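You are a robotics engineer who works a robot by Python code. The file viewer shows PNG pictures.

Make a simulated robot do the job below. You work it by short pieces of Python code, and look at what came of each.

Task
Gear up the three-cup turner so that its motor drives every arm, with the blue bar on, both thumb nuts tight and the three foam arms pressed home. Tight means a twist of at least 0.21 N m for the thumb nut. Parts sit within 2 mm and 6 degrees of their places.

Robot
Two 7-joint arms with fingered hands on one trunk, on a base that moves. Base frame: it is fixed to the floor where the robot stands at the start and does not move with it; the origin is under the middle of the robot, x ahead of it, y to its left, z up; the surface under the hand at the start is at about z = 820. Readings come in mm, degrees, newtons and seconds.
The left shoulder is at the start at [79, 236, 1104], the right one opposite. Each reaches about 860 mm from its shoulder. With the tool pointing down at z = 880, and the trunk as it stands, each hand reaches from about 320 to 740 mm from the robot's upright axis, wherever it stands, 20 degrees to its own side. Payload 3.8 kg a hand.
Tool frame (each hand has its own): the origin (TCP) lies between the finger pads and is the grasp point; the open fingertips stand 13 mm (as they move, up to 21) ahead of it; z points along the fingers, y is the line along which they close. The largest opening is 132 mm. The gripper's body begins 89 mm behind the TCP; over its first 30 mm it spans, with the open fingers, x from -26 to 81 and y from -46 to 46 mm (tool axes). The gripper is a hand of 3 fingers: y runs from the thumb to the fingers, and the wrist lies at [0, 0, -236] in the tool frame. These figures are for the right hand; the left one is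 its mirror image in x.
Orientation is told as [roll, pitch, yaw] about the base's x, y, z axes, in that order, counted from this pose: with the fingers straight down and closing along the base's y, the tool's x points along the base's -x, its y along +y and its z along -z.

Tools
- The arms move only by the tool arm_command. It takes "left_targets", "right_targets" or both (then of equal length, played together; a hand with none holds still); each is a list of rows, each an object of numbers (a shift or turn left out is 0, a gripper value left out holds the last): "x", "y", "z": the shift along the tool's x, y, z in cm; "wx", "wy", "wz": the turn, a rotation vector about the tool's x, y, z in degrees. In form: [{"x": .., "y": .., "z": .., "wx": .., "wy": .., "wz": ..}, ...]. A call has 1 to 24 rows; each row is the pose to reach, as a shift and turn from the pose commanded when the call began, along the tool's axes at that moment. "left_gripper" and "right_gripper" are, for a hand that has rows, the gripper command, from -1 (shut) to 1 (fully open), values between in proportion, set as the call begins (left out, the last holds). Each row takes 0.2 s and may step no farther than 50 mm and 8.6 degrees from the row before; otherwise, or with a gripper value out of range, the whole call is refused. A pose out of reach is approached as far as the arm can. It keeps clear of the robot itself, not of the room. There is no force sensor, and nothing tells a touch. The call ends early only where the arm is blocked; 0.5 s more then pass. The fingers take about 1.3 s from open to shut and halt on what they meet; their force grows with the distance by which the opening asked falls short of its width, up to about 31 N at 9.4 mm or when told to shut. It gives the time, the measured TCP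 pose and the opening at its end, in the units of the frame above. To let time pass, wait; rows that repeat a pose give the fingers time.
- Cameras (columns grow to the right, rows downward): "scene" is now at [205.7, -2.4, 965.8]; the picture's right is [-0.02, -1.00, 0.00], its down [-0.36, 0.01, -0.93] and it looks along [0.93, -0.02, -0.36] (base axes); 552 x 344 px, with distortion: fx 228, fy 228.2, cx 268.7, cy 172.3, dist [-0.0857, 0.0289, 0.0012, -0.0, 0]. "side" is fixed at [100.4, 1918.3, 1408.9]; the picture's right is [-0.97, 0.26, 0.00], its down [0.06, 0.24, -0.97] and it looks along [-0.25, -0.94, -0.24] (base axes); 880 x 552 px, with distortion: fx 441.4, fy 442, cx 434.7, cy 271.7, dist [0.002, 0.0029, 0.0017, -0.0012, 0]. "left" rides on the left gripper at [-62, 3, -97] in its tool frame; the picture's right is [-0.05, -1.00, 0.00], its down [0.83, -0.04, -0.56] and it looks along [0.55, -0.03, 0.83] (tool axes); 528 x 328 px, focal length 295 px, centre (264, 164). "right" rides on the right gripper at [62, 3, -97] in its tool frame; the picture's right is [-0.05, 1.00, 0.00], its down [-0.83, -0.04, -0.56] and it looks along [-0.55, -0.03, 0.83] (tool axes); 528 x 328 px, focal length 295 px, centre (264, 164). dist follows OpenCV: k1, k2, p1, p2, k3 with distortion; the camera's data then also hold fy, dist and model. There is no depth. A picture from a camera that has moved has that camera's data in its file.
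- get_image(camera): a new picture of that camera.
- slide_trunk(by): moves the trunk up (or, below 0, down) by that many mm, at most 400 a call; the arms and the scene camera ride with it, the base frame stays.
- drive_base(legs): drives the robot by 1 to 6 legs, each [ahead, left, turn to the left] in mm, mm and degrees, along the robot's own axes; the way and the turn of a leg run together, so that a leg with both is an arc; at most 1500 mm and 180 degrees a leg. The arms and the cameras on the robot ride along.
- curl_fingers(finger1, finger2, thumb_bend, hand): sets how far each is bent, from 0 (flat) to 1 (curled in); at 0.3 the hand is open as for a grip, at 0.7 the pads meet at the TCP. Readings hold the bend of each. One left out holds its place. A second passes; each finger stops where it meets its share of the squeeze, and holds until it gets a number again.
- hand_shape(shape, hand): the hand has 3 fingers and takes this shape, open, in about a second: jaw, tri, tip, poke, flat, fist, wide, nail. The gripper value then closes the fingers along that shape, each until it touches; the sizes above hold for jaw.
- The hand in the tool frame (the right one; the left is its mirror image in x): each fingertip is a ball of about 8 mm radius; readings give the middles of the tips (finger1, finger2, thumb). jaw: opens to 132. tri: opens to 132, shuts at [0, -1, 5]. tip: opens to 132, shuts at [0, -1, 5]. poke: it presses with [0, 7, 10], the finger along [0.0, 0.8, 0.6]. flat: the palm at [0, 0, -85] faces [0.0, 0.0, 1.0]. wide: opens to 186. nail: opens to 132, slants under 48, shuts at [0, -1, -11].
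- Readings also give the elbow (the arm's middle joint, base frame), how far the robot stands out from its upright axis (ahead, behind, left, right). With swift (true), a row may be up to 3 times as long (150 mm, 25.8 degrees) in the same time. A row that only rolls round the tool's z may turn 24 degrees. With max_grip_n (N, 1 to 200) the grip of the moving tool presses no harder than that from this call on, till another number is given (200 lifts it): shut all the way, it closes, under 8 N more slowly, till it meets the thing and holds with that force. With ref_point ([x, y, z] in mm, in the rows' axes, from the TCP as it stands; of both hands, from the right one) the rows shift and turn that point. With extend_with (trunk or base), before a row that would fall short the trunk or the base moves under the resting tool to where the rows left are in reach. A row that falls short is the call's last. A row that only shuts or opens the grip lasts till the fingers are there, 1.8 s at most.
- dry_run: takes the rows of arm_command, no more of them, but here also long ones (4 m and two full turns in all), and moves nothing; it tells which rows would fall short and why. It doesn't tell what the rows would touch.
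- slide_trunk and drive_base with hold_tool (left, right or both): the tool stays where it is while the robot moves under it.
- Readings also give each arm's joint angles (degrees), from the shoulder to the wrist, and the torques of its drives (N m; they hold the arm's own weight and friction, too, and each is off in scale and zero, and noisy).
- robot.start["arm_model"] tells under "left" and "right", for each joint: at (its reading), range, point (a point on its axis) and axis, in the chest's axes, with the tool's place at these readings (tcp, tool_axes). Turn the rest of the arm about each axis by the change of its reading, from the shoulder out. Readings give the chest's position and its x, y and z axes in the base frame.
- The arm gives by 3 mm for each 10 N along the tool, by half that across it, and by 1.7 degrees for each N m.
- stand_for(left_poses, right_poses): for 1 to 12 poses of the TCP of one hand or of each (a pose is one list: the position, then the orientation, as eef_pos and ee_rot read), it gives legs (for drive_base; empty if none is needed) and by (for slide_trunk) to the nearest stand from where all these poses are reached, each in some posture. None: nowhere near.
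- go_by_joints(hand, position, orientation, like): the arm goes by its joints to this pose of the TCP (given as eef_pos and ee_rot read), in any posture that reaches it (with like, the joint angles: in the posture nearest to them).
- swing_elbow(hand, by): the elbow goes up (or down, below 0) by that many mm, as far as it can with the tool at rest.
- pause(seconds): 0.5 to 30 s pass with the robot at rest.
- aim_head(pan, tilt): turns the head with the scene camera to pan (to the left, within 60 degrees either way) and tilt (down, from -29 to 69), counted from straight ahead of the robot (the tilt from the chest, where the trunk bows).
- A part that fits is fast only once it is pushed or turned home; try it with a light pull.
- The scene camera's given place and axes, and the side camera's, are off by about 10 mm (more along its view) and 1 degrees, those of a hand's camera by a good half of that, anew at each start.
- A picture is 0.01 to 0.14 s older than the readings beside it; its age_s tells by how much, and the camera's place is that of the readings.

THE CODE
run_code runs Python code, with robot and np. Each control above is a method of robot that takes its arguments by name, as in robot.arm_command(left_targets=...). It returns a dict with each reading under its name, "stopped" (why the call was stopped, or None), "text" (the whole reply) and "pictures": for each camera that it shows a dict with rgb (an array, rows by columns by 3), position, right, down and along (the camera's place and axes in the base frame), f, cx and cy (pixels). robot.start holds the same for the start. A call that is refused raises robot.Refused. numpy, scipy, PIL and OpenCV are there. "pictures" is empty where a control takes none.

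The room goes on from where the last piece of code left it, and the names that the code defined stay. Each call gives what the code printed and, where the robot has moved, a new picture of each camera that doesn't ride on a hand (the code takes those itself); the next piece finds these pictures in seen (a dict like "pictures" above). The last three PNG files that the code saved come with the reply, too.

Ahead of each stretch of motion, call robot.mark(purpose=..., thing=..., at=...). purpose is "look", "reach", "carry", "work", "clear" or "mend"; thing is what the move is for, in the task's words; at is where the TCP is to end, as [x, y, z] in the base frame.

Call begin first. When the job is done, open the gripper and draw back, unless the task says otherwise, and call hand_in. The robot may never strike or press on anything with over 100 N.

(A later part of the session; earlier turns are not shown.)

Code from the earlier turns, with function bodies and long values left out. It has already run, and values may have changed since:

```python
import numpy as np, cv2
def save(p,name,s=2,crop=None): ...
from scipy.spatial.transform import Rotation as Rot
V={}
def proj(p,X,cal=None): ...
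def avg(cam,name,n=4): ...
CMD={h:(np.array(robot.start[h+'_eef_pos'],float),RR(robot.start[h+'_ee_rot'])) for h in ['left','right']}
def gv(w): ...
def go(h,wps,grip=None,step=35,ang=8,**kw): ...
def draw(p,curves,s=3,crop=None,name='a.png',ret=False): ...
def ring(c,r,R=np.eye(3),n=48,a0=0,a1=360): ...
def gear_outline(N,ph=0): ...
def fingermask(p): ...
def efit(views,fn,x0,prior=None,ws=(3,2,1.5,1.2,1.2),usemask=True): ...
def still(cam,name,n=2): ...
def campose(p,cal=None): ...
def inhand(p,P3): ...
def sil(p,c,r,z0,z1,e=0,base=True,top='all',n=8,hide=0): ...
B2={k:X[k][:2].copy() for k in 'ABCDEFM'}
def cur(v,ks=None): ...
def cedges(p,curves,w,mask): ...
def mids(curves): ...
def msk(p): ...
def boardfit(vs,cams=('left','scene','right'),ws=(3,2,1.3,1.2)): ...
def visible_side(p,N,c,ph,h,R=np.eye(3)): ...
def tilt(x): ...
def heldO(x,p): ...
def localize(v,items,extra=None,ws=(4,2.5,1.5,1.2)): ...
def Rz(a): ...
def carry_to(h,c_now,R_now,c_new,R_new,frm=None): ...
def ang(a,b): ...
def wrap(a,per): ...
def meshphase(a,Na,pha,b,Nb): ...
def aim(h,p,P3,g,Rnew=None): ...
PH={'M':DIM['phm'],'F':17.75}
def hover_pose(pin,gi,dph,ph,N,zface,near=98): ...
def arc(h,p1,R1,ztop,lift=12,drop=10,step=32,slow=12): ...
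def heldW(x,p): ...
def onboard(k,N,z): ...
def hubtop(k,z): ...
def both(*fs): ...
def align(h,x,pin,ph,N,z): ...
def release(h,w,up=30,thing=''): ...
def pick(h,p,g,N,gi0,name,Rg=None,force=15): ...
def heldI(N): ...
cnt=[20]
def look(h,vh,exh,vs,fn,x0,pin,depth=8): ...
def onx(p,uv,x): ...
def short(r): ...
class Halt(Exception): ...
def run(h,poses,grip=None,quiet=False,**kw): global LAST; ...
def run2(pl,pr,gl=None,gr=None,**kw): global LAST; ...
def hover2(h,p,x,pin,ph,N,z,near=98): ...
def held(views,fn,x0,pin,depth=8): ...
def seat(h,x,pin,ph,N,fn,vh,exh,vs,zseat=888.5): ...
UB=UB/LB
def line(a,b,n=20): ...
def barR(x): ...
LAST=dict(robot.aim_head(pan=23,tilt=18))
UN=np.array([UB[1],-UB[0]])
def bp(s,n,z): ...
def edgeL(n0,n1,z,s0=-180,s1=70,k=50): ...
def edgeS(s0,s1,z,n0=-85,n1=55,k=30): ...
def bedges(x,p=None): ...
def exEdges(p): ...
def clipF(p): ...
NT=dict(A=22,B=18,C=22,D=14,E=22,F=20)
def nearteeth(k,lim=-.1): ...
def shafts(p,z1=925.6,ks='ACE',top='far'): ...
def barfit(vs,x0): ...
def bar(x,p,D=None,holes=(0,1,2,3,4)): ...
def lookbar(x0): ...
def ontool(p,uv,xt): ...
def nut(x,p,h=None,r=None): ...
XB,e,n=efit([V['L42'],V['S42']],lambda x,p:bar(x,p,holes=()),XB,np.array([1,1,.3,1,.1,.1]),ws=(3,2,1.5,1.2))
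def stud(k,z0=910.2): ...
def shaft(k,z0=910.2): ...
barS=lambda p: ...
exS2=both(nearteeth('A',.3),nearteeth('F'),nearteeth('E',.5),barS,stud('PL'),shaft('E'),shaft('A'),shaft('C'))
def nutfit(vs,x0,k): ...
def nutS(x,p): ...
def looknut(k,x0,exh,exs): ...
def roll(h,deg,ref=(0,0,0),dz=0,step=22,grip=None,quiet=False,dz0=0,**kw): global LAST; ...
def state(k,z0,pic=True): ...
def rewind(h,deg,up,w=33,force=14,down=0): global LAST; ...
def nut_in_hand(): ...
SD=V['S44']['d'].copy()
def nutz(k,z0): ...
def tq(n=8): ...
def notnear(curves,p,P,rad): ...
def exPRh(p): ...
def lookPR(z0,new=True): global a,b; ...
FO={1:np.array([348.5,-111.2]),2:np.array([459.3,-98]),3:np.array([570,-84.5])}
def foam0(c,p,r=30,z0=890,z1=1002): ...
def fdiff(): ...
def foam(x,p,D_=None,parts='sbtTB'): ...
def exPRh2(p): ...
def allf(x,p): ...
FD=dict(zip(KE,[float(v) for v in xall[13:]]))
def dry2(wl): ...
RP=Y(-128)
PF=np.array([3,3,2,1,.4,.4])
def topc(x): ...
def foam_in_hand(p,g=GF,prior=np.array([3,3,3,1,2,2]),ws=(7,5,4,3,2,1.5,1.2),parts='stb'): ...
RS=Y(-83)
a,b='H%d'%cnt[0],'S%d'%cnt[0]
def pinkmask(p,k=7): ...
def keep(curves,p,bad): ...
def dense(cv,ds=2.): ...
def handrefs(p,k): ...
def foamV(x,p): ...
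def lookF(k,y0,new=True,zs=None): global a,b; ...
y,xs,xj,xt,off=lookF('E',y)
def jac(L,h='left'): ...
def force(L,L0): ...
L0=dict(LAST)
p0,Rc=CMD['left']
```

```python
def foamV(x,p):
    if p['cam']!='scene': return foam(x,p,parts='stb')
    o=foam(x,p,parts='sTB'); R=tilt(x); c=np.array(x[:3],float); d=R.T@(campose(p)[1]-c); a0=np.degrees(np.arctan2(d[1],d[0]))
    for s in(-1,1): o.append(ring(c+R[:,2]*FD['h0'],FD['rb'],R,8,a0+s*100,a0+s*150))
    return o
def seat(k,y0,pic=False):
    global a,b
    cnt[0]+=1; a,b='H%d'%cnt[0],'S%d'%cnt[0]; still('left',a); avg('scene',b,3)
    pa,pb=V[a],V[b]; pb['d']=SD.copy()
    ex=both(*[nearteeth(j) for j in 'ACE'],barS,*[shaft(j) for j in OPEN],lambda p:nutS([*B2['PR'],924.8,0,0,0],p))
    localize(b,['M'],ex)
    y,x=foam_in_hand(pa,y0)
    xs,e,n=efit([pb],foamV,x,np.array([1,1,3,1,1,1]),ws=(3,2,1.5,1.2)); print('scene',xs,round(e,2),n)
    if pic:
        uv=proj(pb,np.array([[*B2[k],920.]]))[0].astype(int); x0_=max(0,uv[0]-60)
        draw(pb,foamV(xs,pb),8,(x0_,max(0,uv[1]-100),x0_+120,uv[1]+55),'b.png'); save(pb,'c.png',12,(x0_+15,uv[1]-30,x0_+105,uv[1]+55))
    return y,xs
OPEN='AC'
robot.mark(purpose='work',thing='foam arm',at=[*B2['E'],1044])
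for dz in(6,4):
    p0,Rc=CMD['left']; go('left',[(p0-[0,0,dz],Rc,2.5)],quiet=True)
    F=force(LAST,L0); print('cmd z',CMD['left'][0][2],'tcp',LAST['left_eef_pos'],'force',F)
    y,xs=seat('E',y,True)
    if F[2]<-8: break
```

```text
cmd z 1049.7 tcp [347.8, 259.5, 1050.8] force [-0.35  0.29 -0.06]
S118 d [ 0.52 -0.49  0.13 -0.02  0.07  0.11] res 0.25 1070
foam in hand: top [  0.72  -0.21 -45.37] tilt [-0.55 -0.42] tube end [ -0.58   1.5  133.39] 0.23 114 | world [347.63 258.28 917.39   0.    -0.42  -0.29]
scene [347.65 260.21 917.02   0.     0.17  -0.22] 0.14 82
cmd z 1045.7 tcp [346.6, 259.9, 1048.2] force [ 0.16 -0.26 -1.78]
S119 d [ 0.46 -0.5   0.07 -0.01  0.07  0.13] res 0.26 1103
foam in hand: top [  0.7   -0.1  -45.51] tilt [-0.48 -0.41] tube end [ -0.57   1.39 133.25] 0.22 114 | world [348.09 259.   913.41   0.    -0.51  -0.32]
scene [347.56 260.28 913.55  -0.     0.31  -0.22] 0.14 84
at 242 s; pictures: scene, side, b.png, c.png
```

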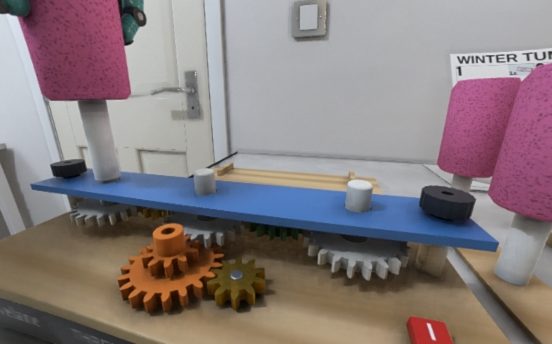

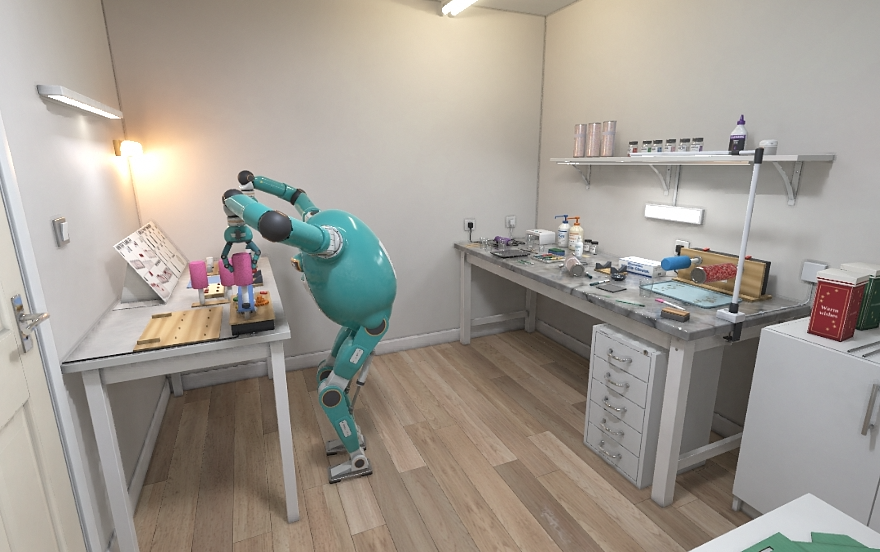

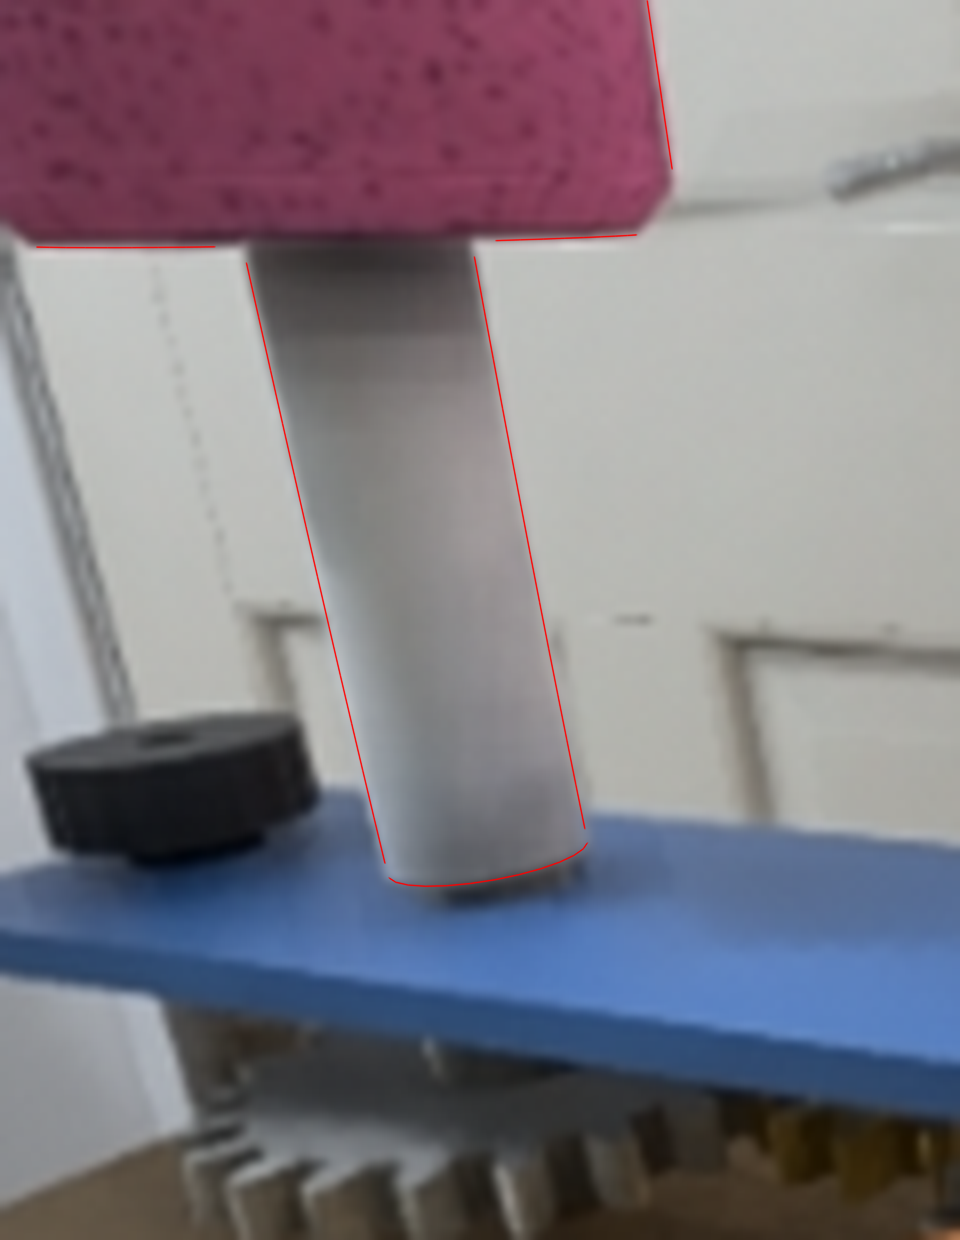

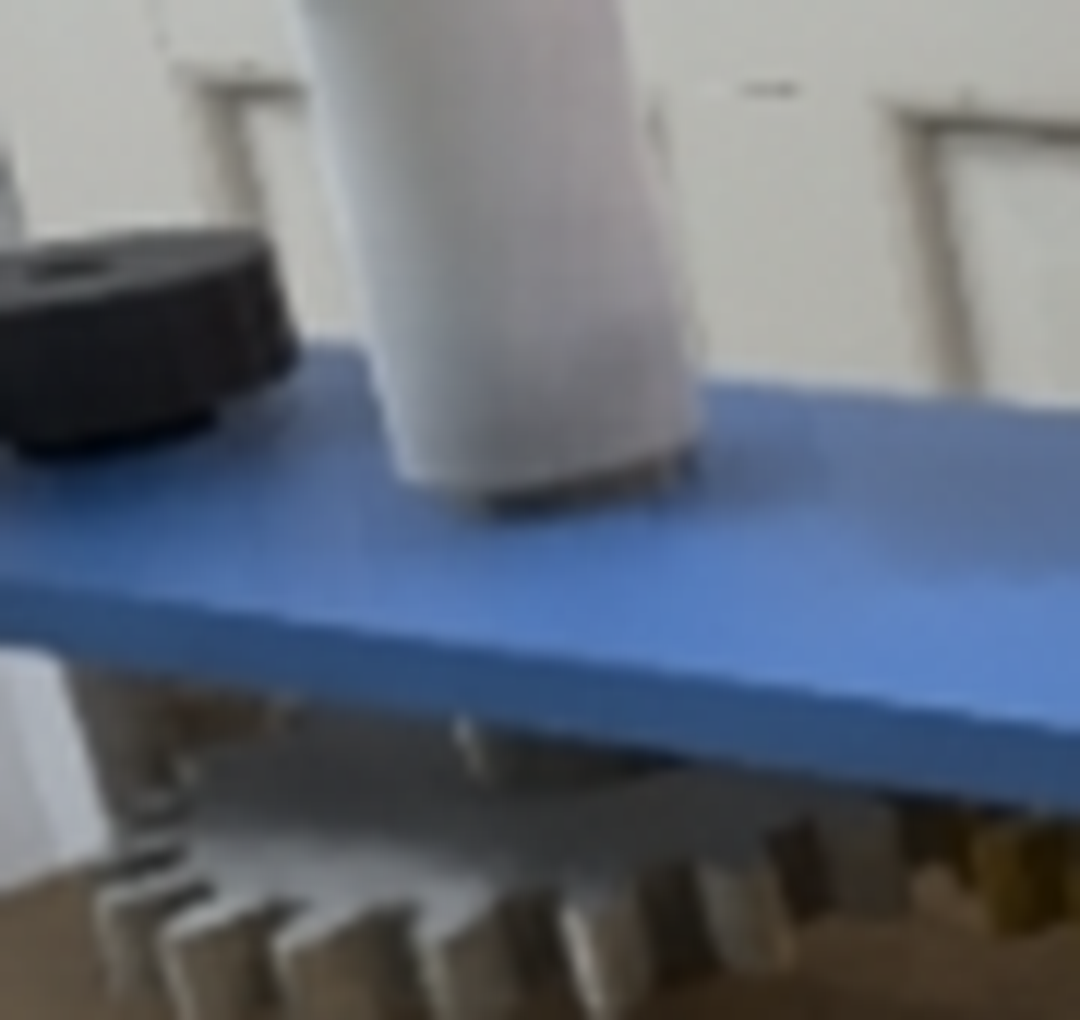

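```python
for dz in(3.5,3,3,3):
    p0,Rc=CMD['left']; go('left',[(p0-[0,0,dz],Rc,1.8)],quiet=True)
    F=force(LAST,L0); print('cmd z',CMD['left'][0][2],'tcp',LAST['left_eef_pos'],'force',F,LAST['left_width'])
    y,xs=seat('E',y,True)
    if F[2]<-20 or abs(y[4])>3 or abs(y[5])>3: break
```

```text
cmd z 1042.2 tcp [346.5, 259.0, 1046.5] force [-0.62  0.4  -5.26] 53.3
S120 d [ 0.5  -0.57  0.18 -0.01  0.08  0.14] res 0.27 1097
foam in hand: top [  0.64  -0.03 -45.7 ] tilt [-0.43 -0.33] tube end [ -0.4    1.32 133.06] 0.26 113 | world [347.79 258.48 912.66   0.    -0.49  -0.2 ]
scene [347.4  260.07 912.61   0.     0.52  -0.18] 0.12 81
cmd z 1039.2 tcp [346.5, 258.7, 1046.1] force [ -0.19  -0.77 -11.52] 53.3
S121 d [ 0.43 -0.55  0.09 -0.    0.07  0.15] res 0.27 1098
foam in hand: top [  0.44   0.26 -46.14] tilt [-0.26 -0.11] tube end [  0.09   1.09 132.62] 0.23 108 | world [347.76 258.42 912.62   0.    -0.35  -0.13]
scene [347.04 259.36 912.7   -0.     0.4   -0.02] 0.13 83
cmd z 1036.2 tcp [346.3, 259.0, 1045.7] force [  0.     0.1  -17.46] 53.3
S122 d [ 0.57 -0.5   0.09 -0.01  0.08  0.13] res 0.26 1097
foam in hand: top [  0.47   0.34 -46.42] tilt [-0.24 -0.16] tube end [ -0.03   1.07 132.35] 0.26 113 | world [349.1  257.38 913.88   0.    -0.38  -0.33]
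scene [346.96 259.17 912.7    0.     0.1    0.08] 0.13 83
cmd z 1033.2 tcp [346.3, 258.6, 1045.2] force [ -0.15  -0.29 -24.06] 53.3
S123 d [ 0.48 -0.52  0.15 -0.    0.07  0.13] res 0.27 1098
foam in hand: top [  0.28   0.63 -46.91] tilt [-0.03  0.06] tube end [  0.46   0.72 131.86] 0.28 115 | world [348.49 258.27 913.11   0.    -0.32  -0.18]
scene [346.95 259.18 912.64  -0.     0.34   0.06] 0.15 82
at 244 s; pictures: scene, side, b.png, c.png
```

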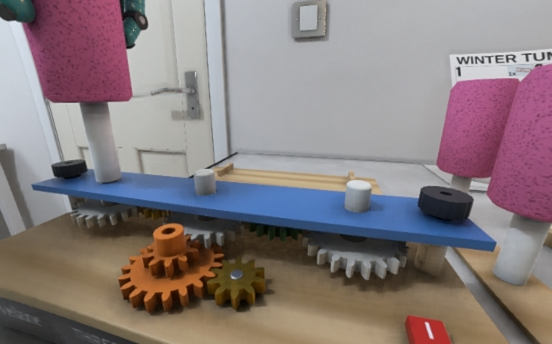

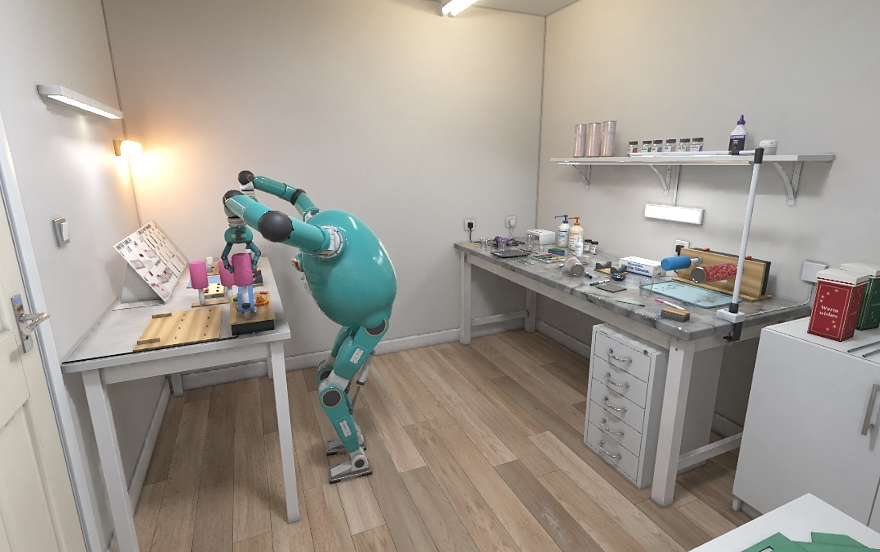

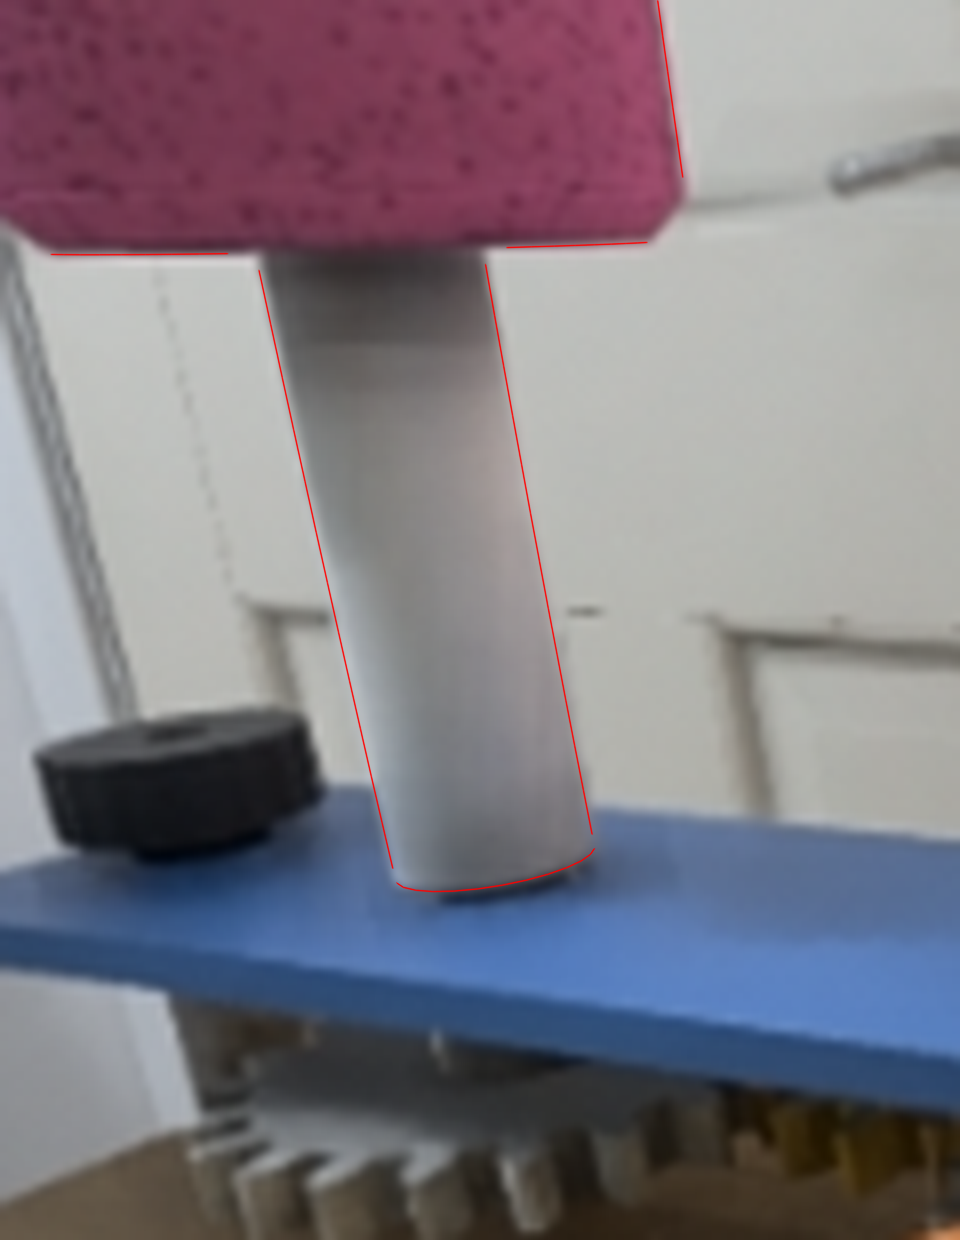

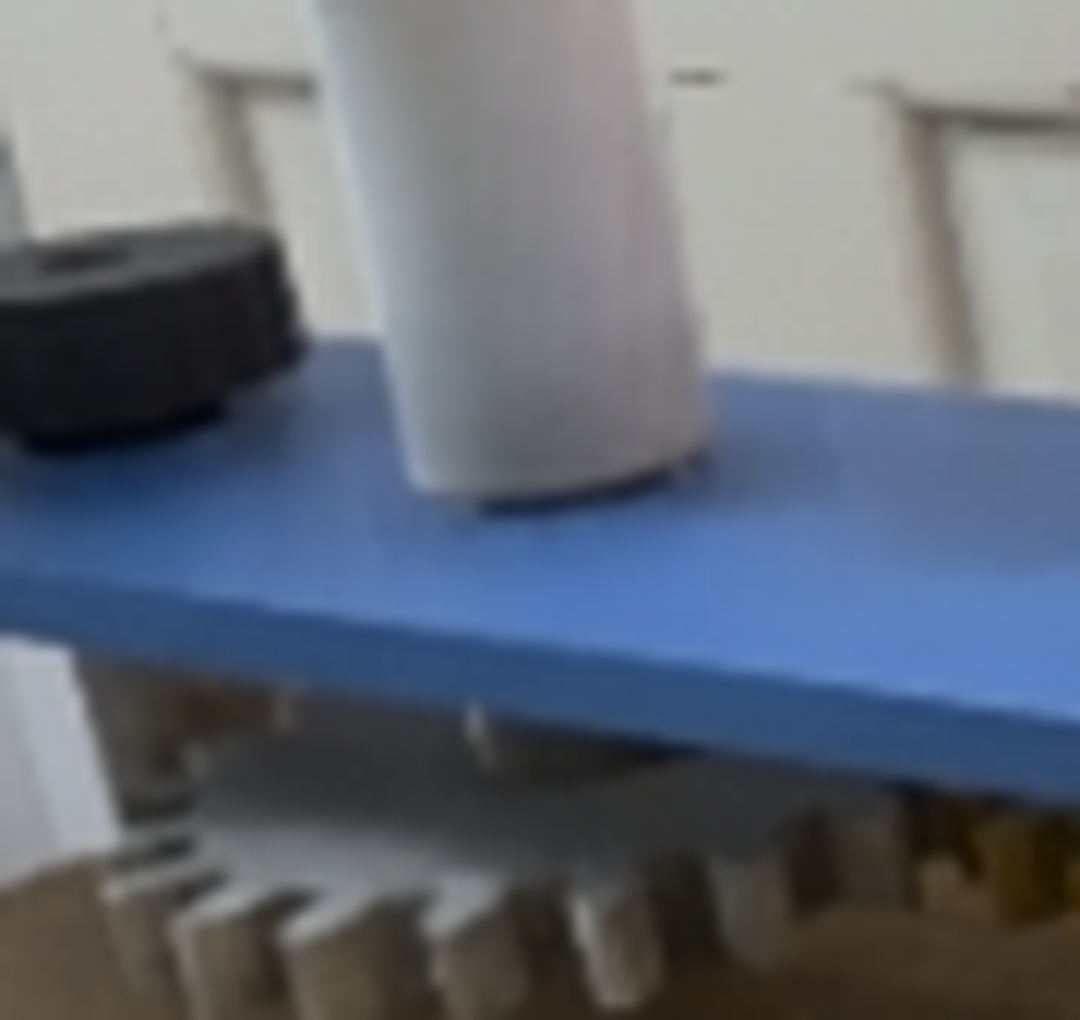

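```python
bp=b
p0,Rc=CMD['left']
for z in(1048.5,1051):
    go('left',[(np.r_[p0[:2],z],Rc,4)],quiet=True)
    F=force(LAST,L0); print('cmd z',CMD['left'][0][2],'tcp',LAST['left_eef_pos'],'force',F,LAST['left_width'])
    y,xs=seat('E',y,True)
    if F[2]>4: break
uv=proj(V[bp],np.array([[*B2['E'],920.]]))[0].astype(int); x0_=max(0,uv[0]-60); save(V[bp],'a.png',12,(x0_+15,uv[1]-30,x0_+105,uv[1]+55))
```

```text
cmd z 1048.5 tcp [347.3, 259.5, 1047.3] force [-1.45  0.03  8.63] 53.4
S124 d [ 0.4   0.14 -0.07 -0.15  0.   -0.05] res 0.28 1075
foam in hand: top [  0.89   0.37 -45.07] tilt [-0.3  -0.64] tube end [ -1.11   1.29 133.68] 0.29 113 | world [348.4  257.58 915.11   0.    -0.66  -0.09]
scene [347.56 259.69 913.03  -0.    -0.24   0.14] 0.18 84
at 245 s; pictures: scene, side, b.png, c.png, a.png
```

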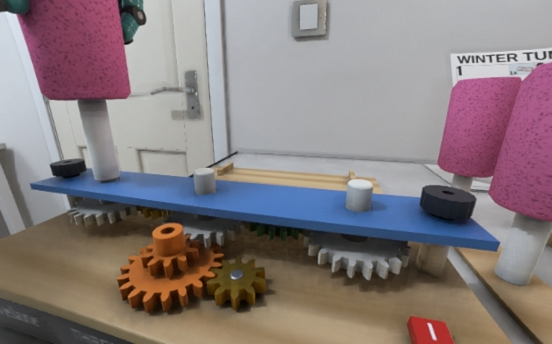

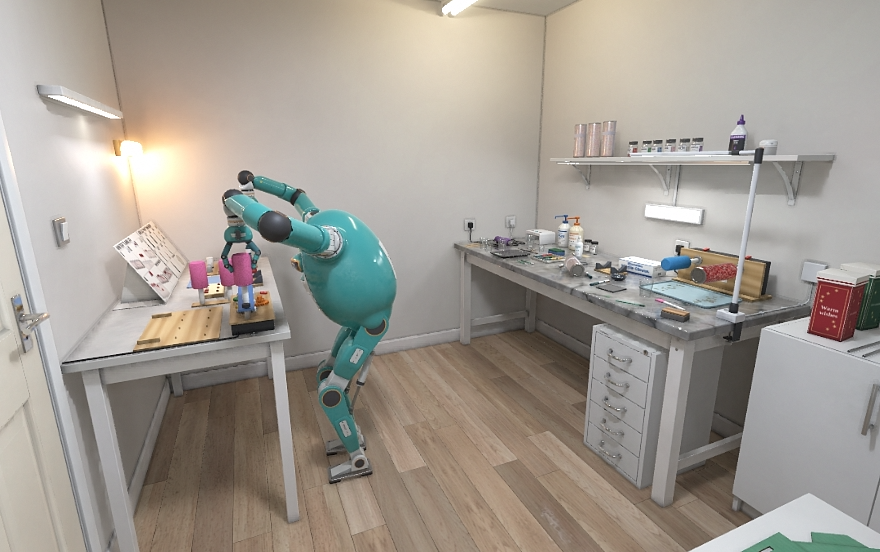

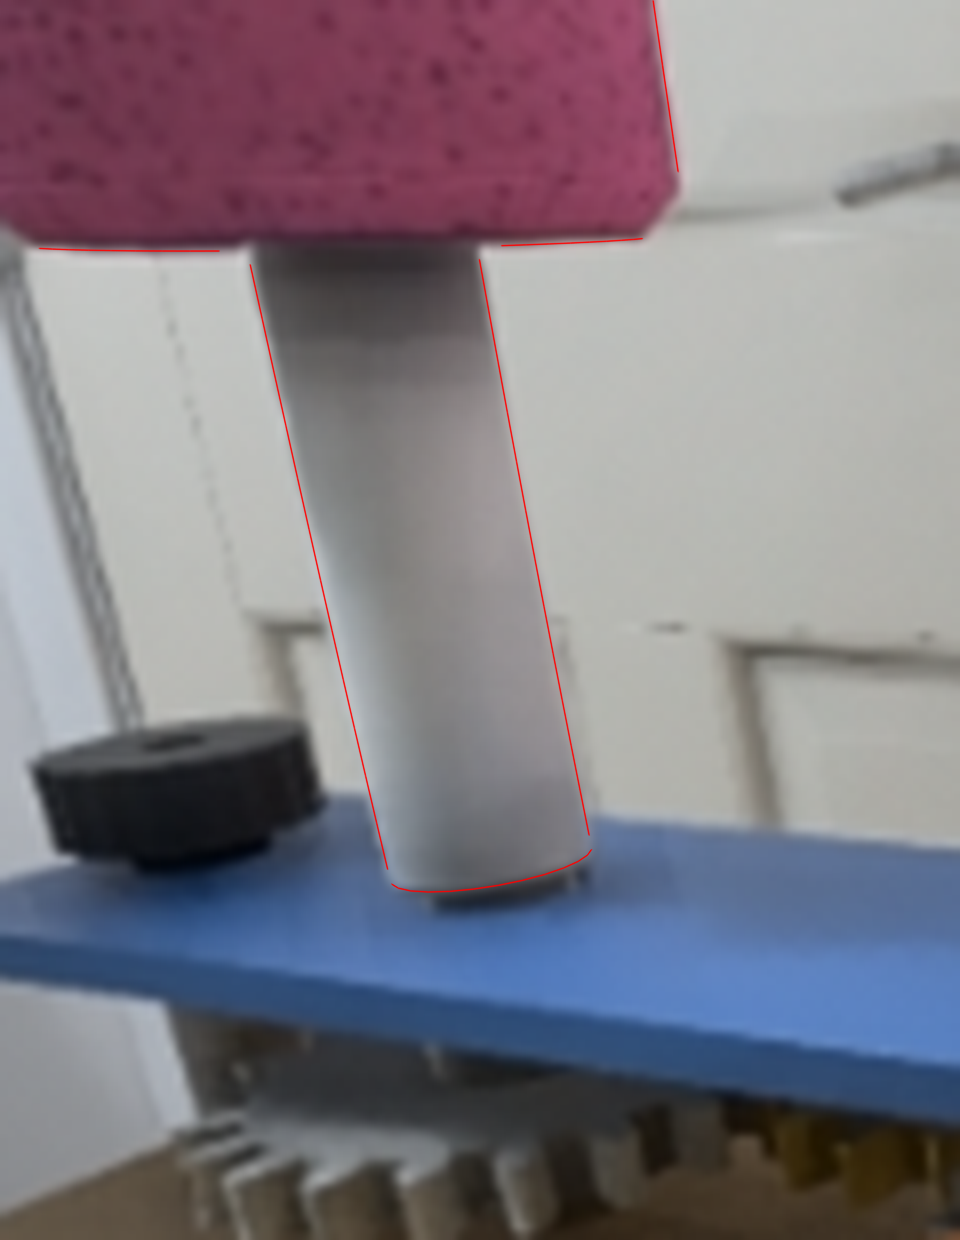

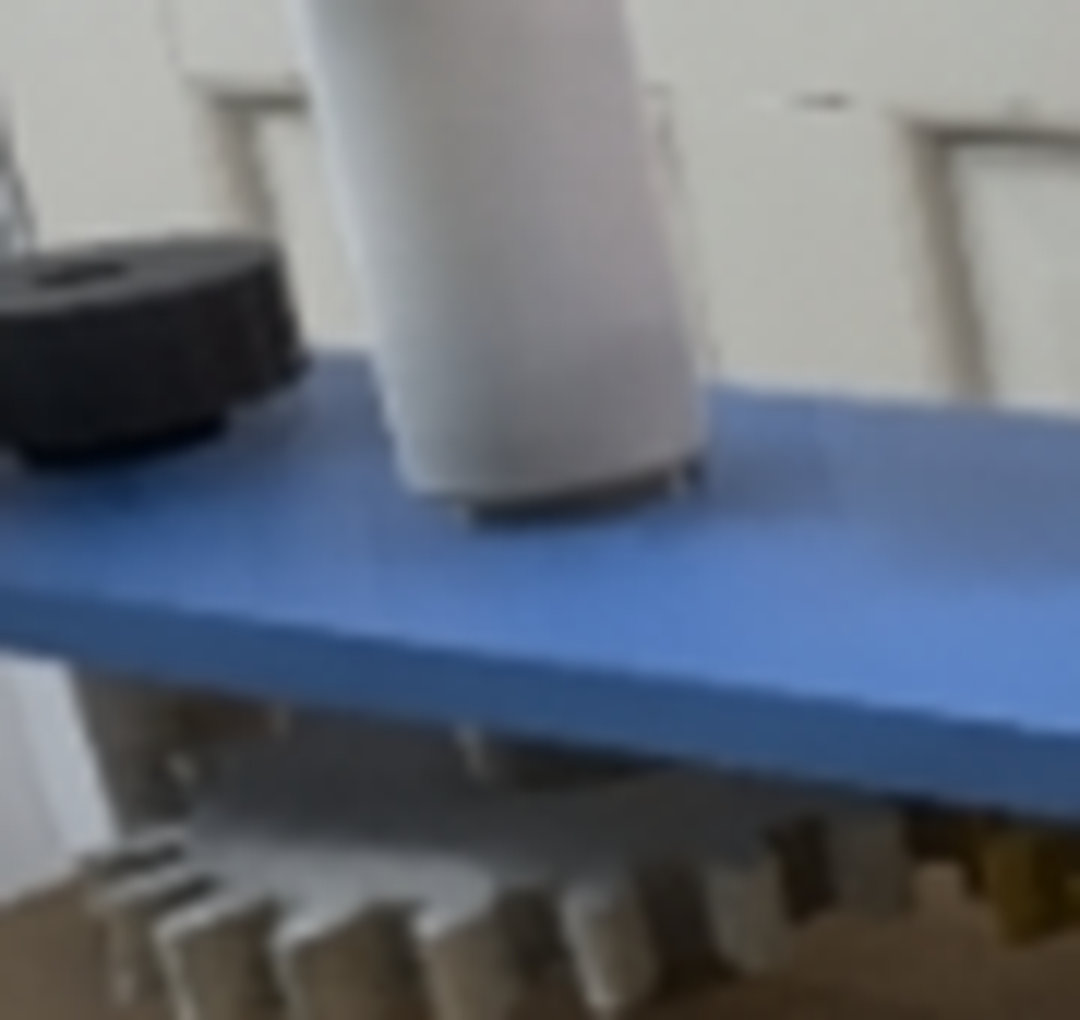

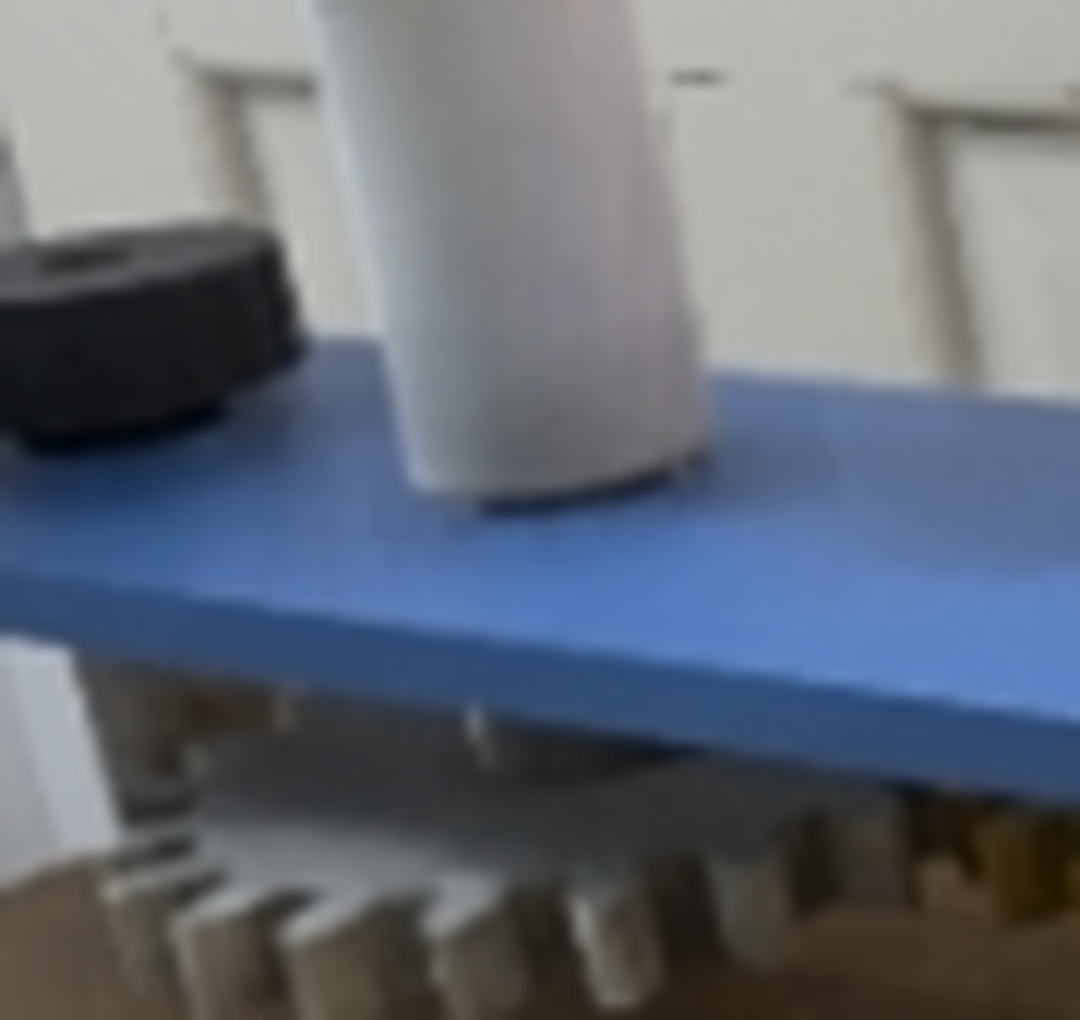

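```python
def leave(zdown,nxt,Rn,thing='foam arm'):
    p0,Rc=CMD['left']
    go('left',[(np.r_[p0[:2],zdown],Rc,3)],quiet=True)
    p0,Rc=CMD['left']; u=-Rc[:,0]
    robot.mark(purpose='clear',thing=thing,at=(p0+u*70+[0,0,8]).tolist())
    run('left',[CMD['left']],grip=gv(88),quiet=True); print('open',LAST['left_width'])
    return [(p0+u*12+[0,0,2],Rc),(p0+u*34+[0,0,5],Rc),(p0+u*64+[0,0,8],Rc)]
def bez(P0,P1,P2,R0,R1,step=34,ease=True):
    t=np.linspace(0,1,200)[:,None]; C=(1-t)**2*P0+2*t*(1-t)*P1+t*t*P2
    s=np.r_[0,np.cumsum(np.linalg.norm(np.diff(C,axis=0),axis=1))]; rv=Rot.from_matrix(R0.T@R1).as_rotvec()
    n=int(np.ceil(max(s[-1]/step,np.degrees(np.linalg.norm(rv))/7)))+1; out=[]
    for i in range(1,n+1):
        f=i/n
        if ease: f=f+.5*f*f*(1-f)
        out.append((np.array([np.interp(f*s[-1],s,C[:,k]) for k in range(3)]),R0@Rot.from_rotvec(rv*f).as_matrix()))
    return out
w=leave(1043.5,None,None)
run('left',w,quiet=True)
robot.mark(purpose='reach',thing='second foam arm',at=[*FO[2],960])
p1,Rc=CMD['left']; tgt=np.r_[FO[2]+[.5,-2],1034]
run('left',bez(p1,p1+(-Rc[:,0])*110+[0,0,6],tgt,Rc,RP,36))
p=still('left','HF2'); xf=np.array([*FO[2],826.2,0,0,0.])
xf,e,n=efit([p],lambda x,p:foam(x,p,parts='stb'),xf,PF,ws=(7,5,4,3,2,1.5,1.2)); print(xf,e,n,'top',topc(xf),inhand(p,topc(xf)))
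draw(p,foam(xf,p,parts='stb'),2.5,name='a.png')
```

```text
open 84.4
left t 250.3 pos [460.8, -98.7, 1036.9] rot [-0.4, -0.4, -127.9] cmd [ 459.91  -99.54 1034.  ] [   0.    0. -128.] w 84.4 stopped None
  tips [[-11.5, 50.3, 5.8], [12.5, 52.4, 4.8], [0.3, -52.5, 3.6]] q [126.8, 23.9, -67.8, 74.2, -77.3, 101.0, -137.6] tau [15.14, 5.66, 8.2, 0.21, -0.23, -0.01, 0.0] chest [32.0, 0.3, 1109.4]
[459.54 -98.22 825.79   0.    -0.12   0.2 ] 0.19379765974944677 122 top [ 460.17  -97.85 1004.56] [ 0.87  0.15 31.87]
at 250 s; pictures: scene, side, a.png
```

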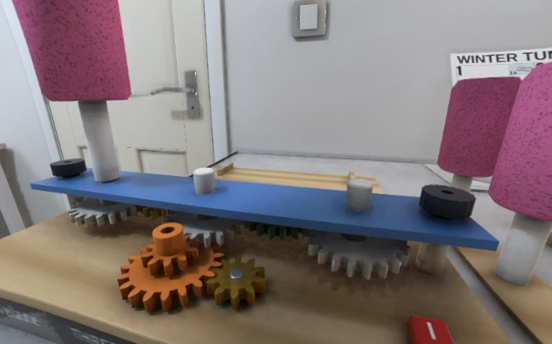

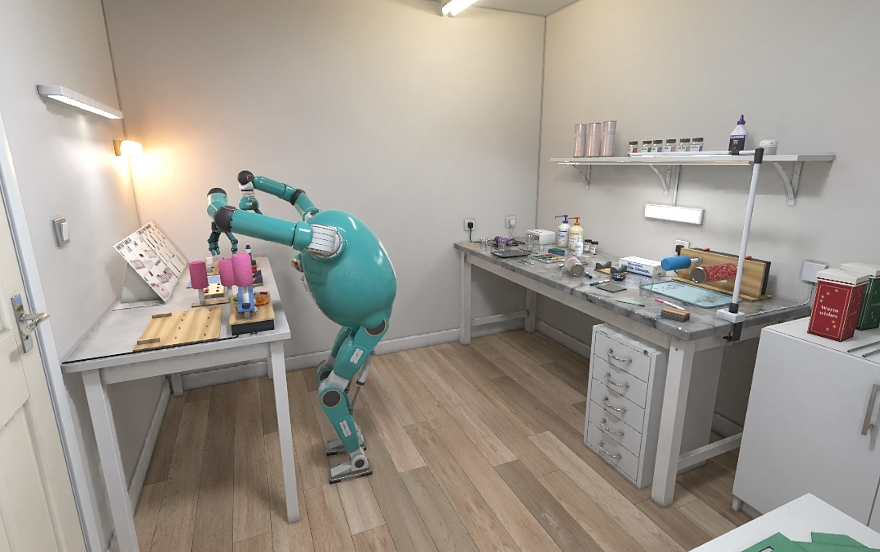

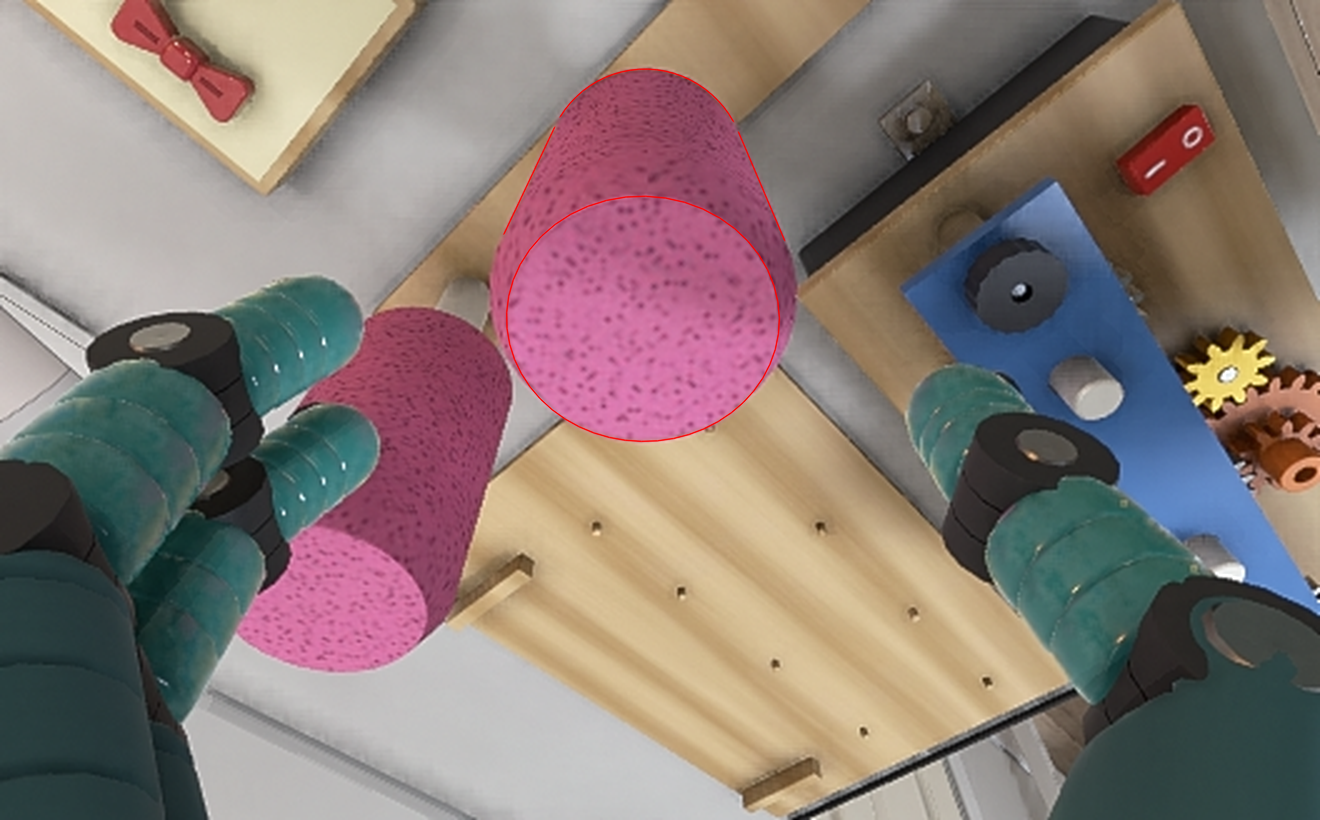

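```python
def take(p,xf,g0=(0,-.2,-45.)):
    pg,Rg=aim('left',p,topc(xf),np.array(g0)); print(pg); Rc=CMD['left'][1]
    assert np.linalg.norm(pg[:2]-CMD['left'][0][:2])<7
    go('left',[(np.r_[pg[:2],1015],Rc,20),(pg+[0,0,12],Rc,22),(pg,Rc,12)],quiet=True)
    p=still('left','tmp'); y,x=foam_in_hand(p)
    e=np.array([y[0]-.5,y[1]-0,0]); assert np.abs(e).max()<5
    if np.linalg.norm(e)>1.2: run('left',[(pg+Rc@e*.7,Rc)],grip=-1,max_grip_n=25,quiet=True)
    run('left',[CMD['left']],grip=-1,max_grip_n=25)
    p=still('left','tmp'); y,x=foam_in_hand(p,y)
    draw(p,foam(x,p,parts='stb'),2.5,name='a.png'); return y,x
y,x=take(p,xf)
```

```text
[459.94 -99.1  957.13]
foam in hand: top [  0.38   0.97 -44.77] tilt [-0.28 -0.05] tube end [  0.23   1.85 133.99] 0.25 120 | world [459.61 -98.99 827.28   0.    -0.38   0.26]
left t 253.8 pos [459.6, -97.7, 959.3] rot [-0.1, -0.4, -127.9] cmd [459.94 -99.1  957.13] [   0.    0. -128.] w 54.1 stopped None
  tips [[-11.6, 35.0, 4.8], [12.4, 33.6, 5.9], [-0.1, -36.3, 4.5]] q [121.9, 24.5, -73.2, 80.2, -80.6, 93.4, -135.1] tau [14.96, 4.92, 8.5, 0.28, -0.14, 0.16, -0.07] chest [32.5, -1.1, 1106.0]
foam in hand: top [ -0.04  -0.8  -45.9 ] tilt [-0.7   0.39] tube end [  1.18   1.38 132.85] 0.24 107 | world [461.12 -97.02 827.64   0.    -0.27  -0.36]
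at 254 s; pictures: scene, side, a.png
```

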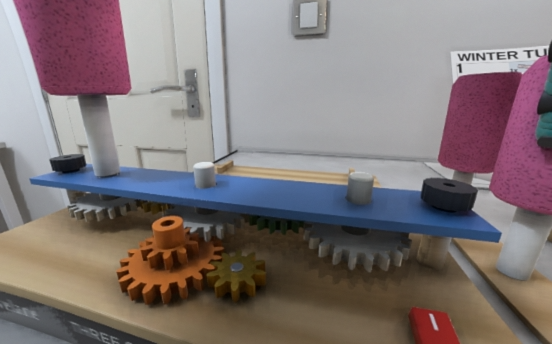

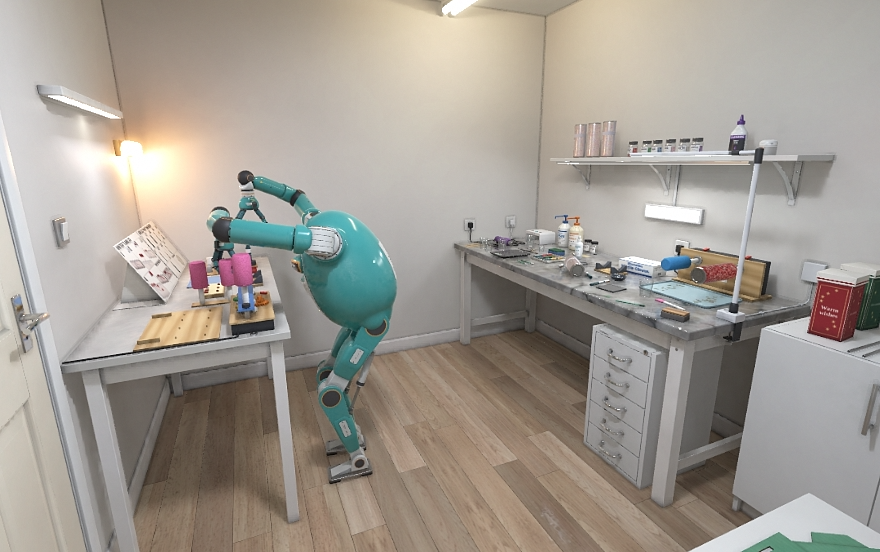

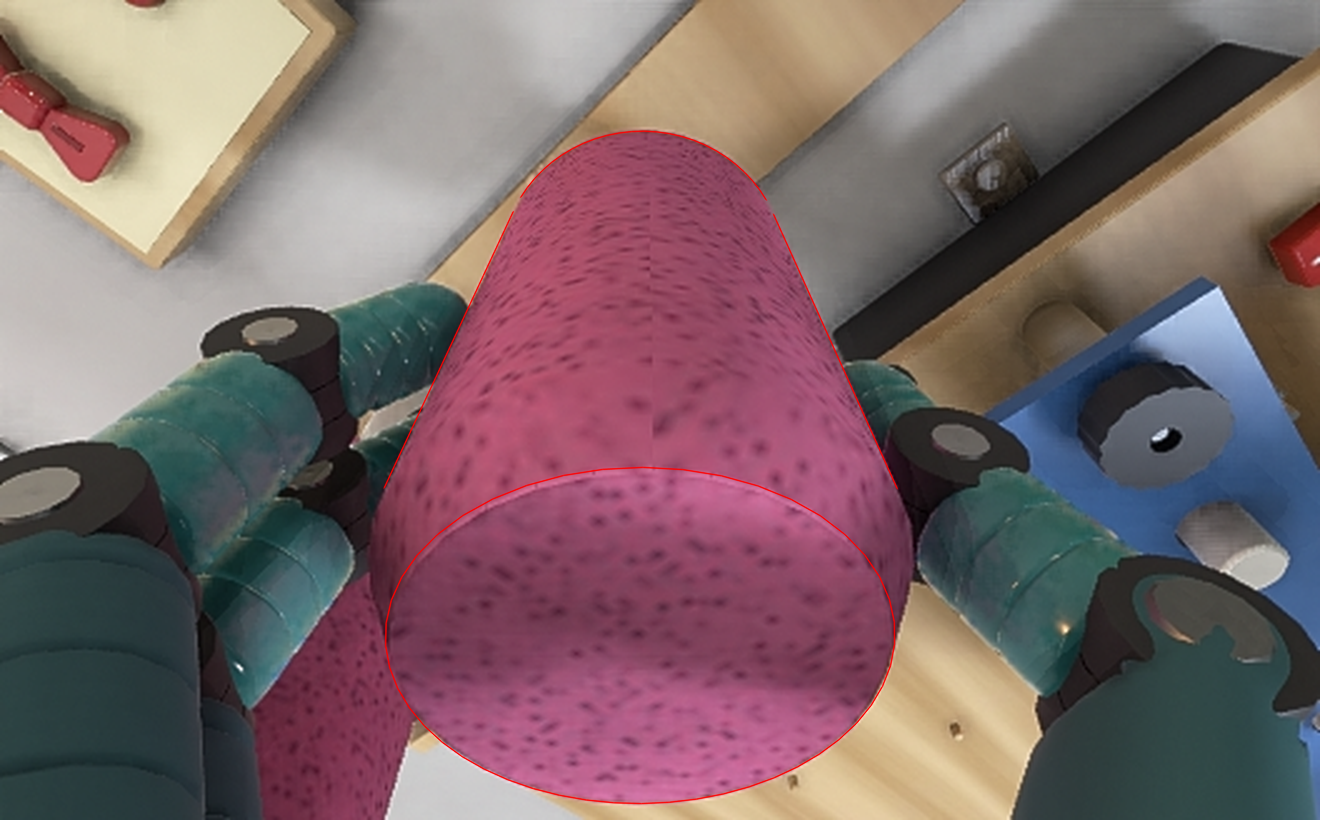

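```python
robot.mark(purpose='carry',thing='second foam arm',at=[*B2['C'],1046])
pt=np.r_[B2['C']+[0,-.8],935]-RS@np.array([.6,1.2,133.1])-[0,0,1]
run('left',arc('left',pt,RS,1088,lift=22,drop=8,step=32,slow=11))
def lookF(k,y0,new=True):
    global a,b
    if new:
        cnt[0]+=1; a,b='H%d'%cnt[0],'S%d'%cnt[0]; still('left',a); avg('scene',b,4)
    pa,pb=V[a],V[b]; pa.pop('d',None)
    ex=both(*[nearteeth(j) for j in 'ACE'],barS,*[shaft(j) for j in OPEN],lambda p:nutS([*B2['PR'],924.8,0,0,0],p))
    pb['d']=SD.copy(); localize(b,['M'],ex)
    refs=handrefs(pa,k); localize(a,[],lambda p:refs,ws=(3,2,1.5,1.2))
    y,x=foam_in_hand(pa,y0)
    xs,e,n=efit([pb],foamV,x,np.array([3,3,3,1,1,1]),ws=(3,2,1.5,1.2)); print('scene only',xs,round(e,2),n)
    xt,e,n=efit([pb],lambda x,p:sil(p,x[:2],7.95,910.2,927.3,1.5,base=False)[:2],B2[k],np.array([.2,.2]),ws=(2,1.5,1.2)); print('shaft',xt-B2[k],round(e,2),n)
    u=B2[k]-campose(pb)[1][:2]; u/=np.linalg.norm(u); v=np.array([-u[1],u[0]])
    lat=(xs[:2]-xt)@v; hx=(x[:2]-B2[k])@UN
    off=np.linalg.solve(np.array([v,UN]),[lat,hx]); print('scene lateral',round(lat,2),'hand across',round(hx,2),'-> offset',off,'| scene',xs[:2]-B2[k],'hand',x[:2]-B2[k],'z',round(xs[2],1))
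    uv=proj(pb,np.array([[*B2[k],927.]]))[0].astype(int); x0_=max(0,uv[0]-80)
    draw(pa,foamV(x,pa)+refs,4,(150,0,370,130),'a.png'); draw(pb,foamV(xs,pb)+sil(pb,xt,7.95,910.2,927.3,1.5,base=False),6,(x0_,max(0,uv[1]-150),x0_+160,uv[1]+45),'b.png')
    return y,xs,off
y,xs,off=lookF('C',y)
```

```text
left t 257.2 pos [359.3, 157.2, 1067.9] rot [-0.3, 0.1, -82.9] cmd [ 359.55  154.81 1067.1 ] [  0.   0. -83.] w 54.1 stopped None
  tips [[-11.6, 35.0, 4.8], [12.4, 33.6, 5.9], [-0.1, -36.3, 4.5]] q [126.1, 74.8, -66.5, 123.8, -58.9, 98.3, -91.5] tau [9.75, 0.8, 7.02, -1.49, -0.15, 0.08, -0.09] chest [30.5, -0.5, 1110.0]
S125 d [ 0.51 -0.43  0.01 -0.02  0.05  0.11] res 0.27 1077
H125 d [-1.56  0.6  -0.35  0.07  0.13  0.04] res 0.16 66
foam in hand: top [  0.7   -0.68 -45.88] tilt [-0.67 -0.09] tube end [  0.43   1.42 132.87] 0.27 112 | world [359.17 158.22 935.     0.    -0.05  -0.21]
scene only [356.03 156.1  935.17   0.    -0.84   1.03] 0.46 70
shaft [-0.05  0.07] 0.21 17
scene lateral 2.68 hand across -1.24 -> offset [-1.54  2.21] | scene [-4.64 -0.25] hand [-1.49  1.87] z 935.2
at 257 s; pictures: scene, side, a.png, b.png
```

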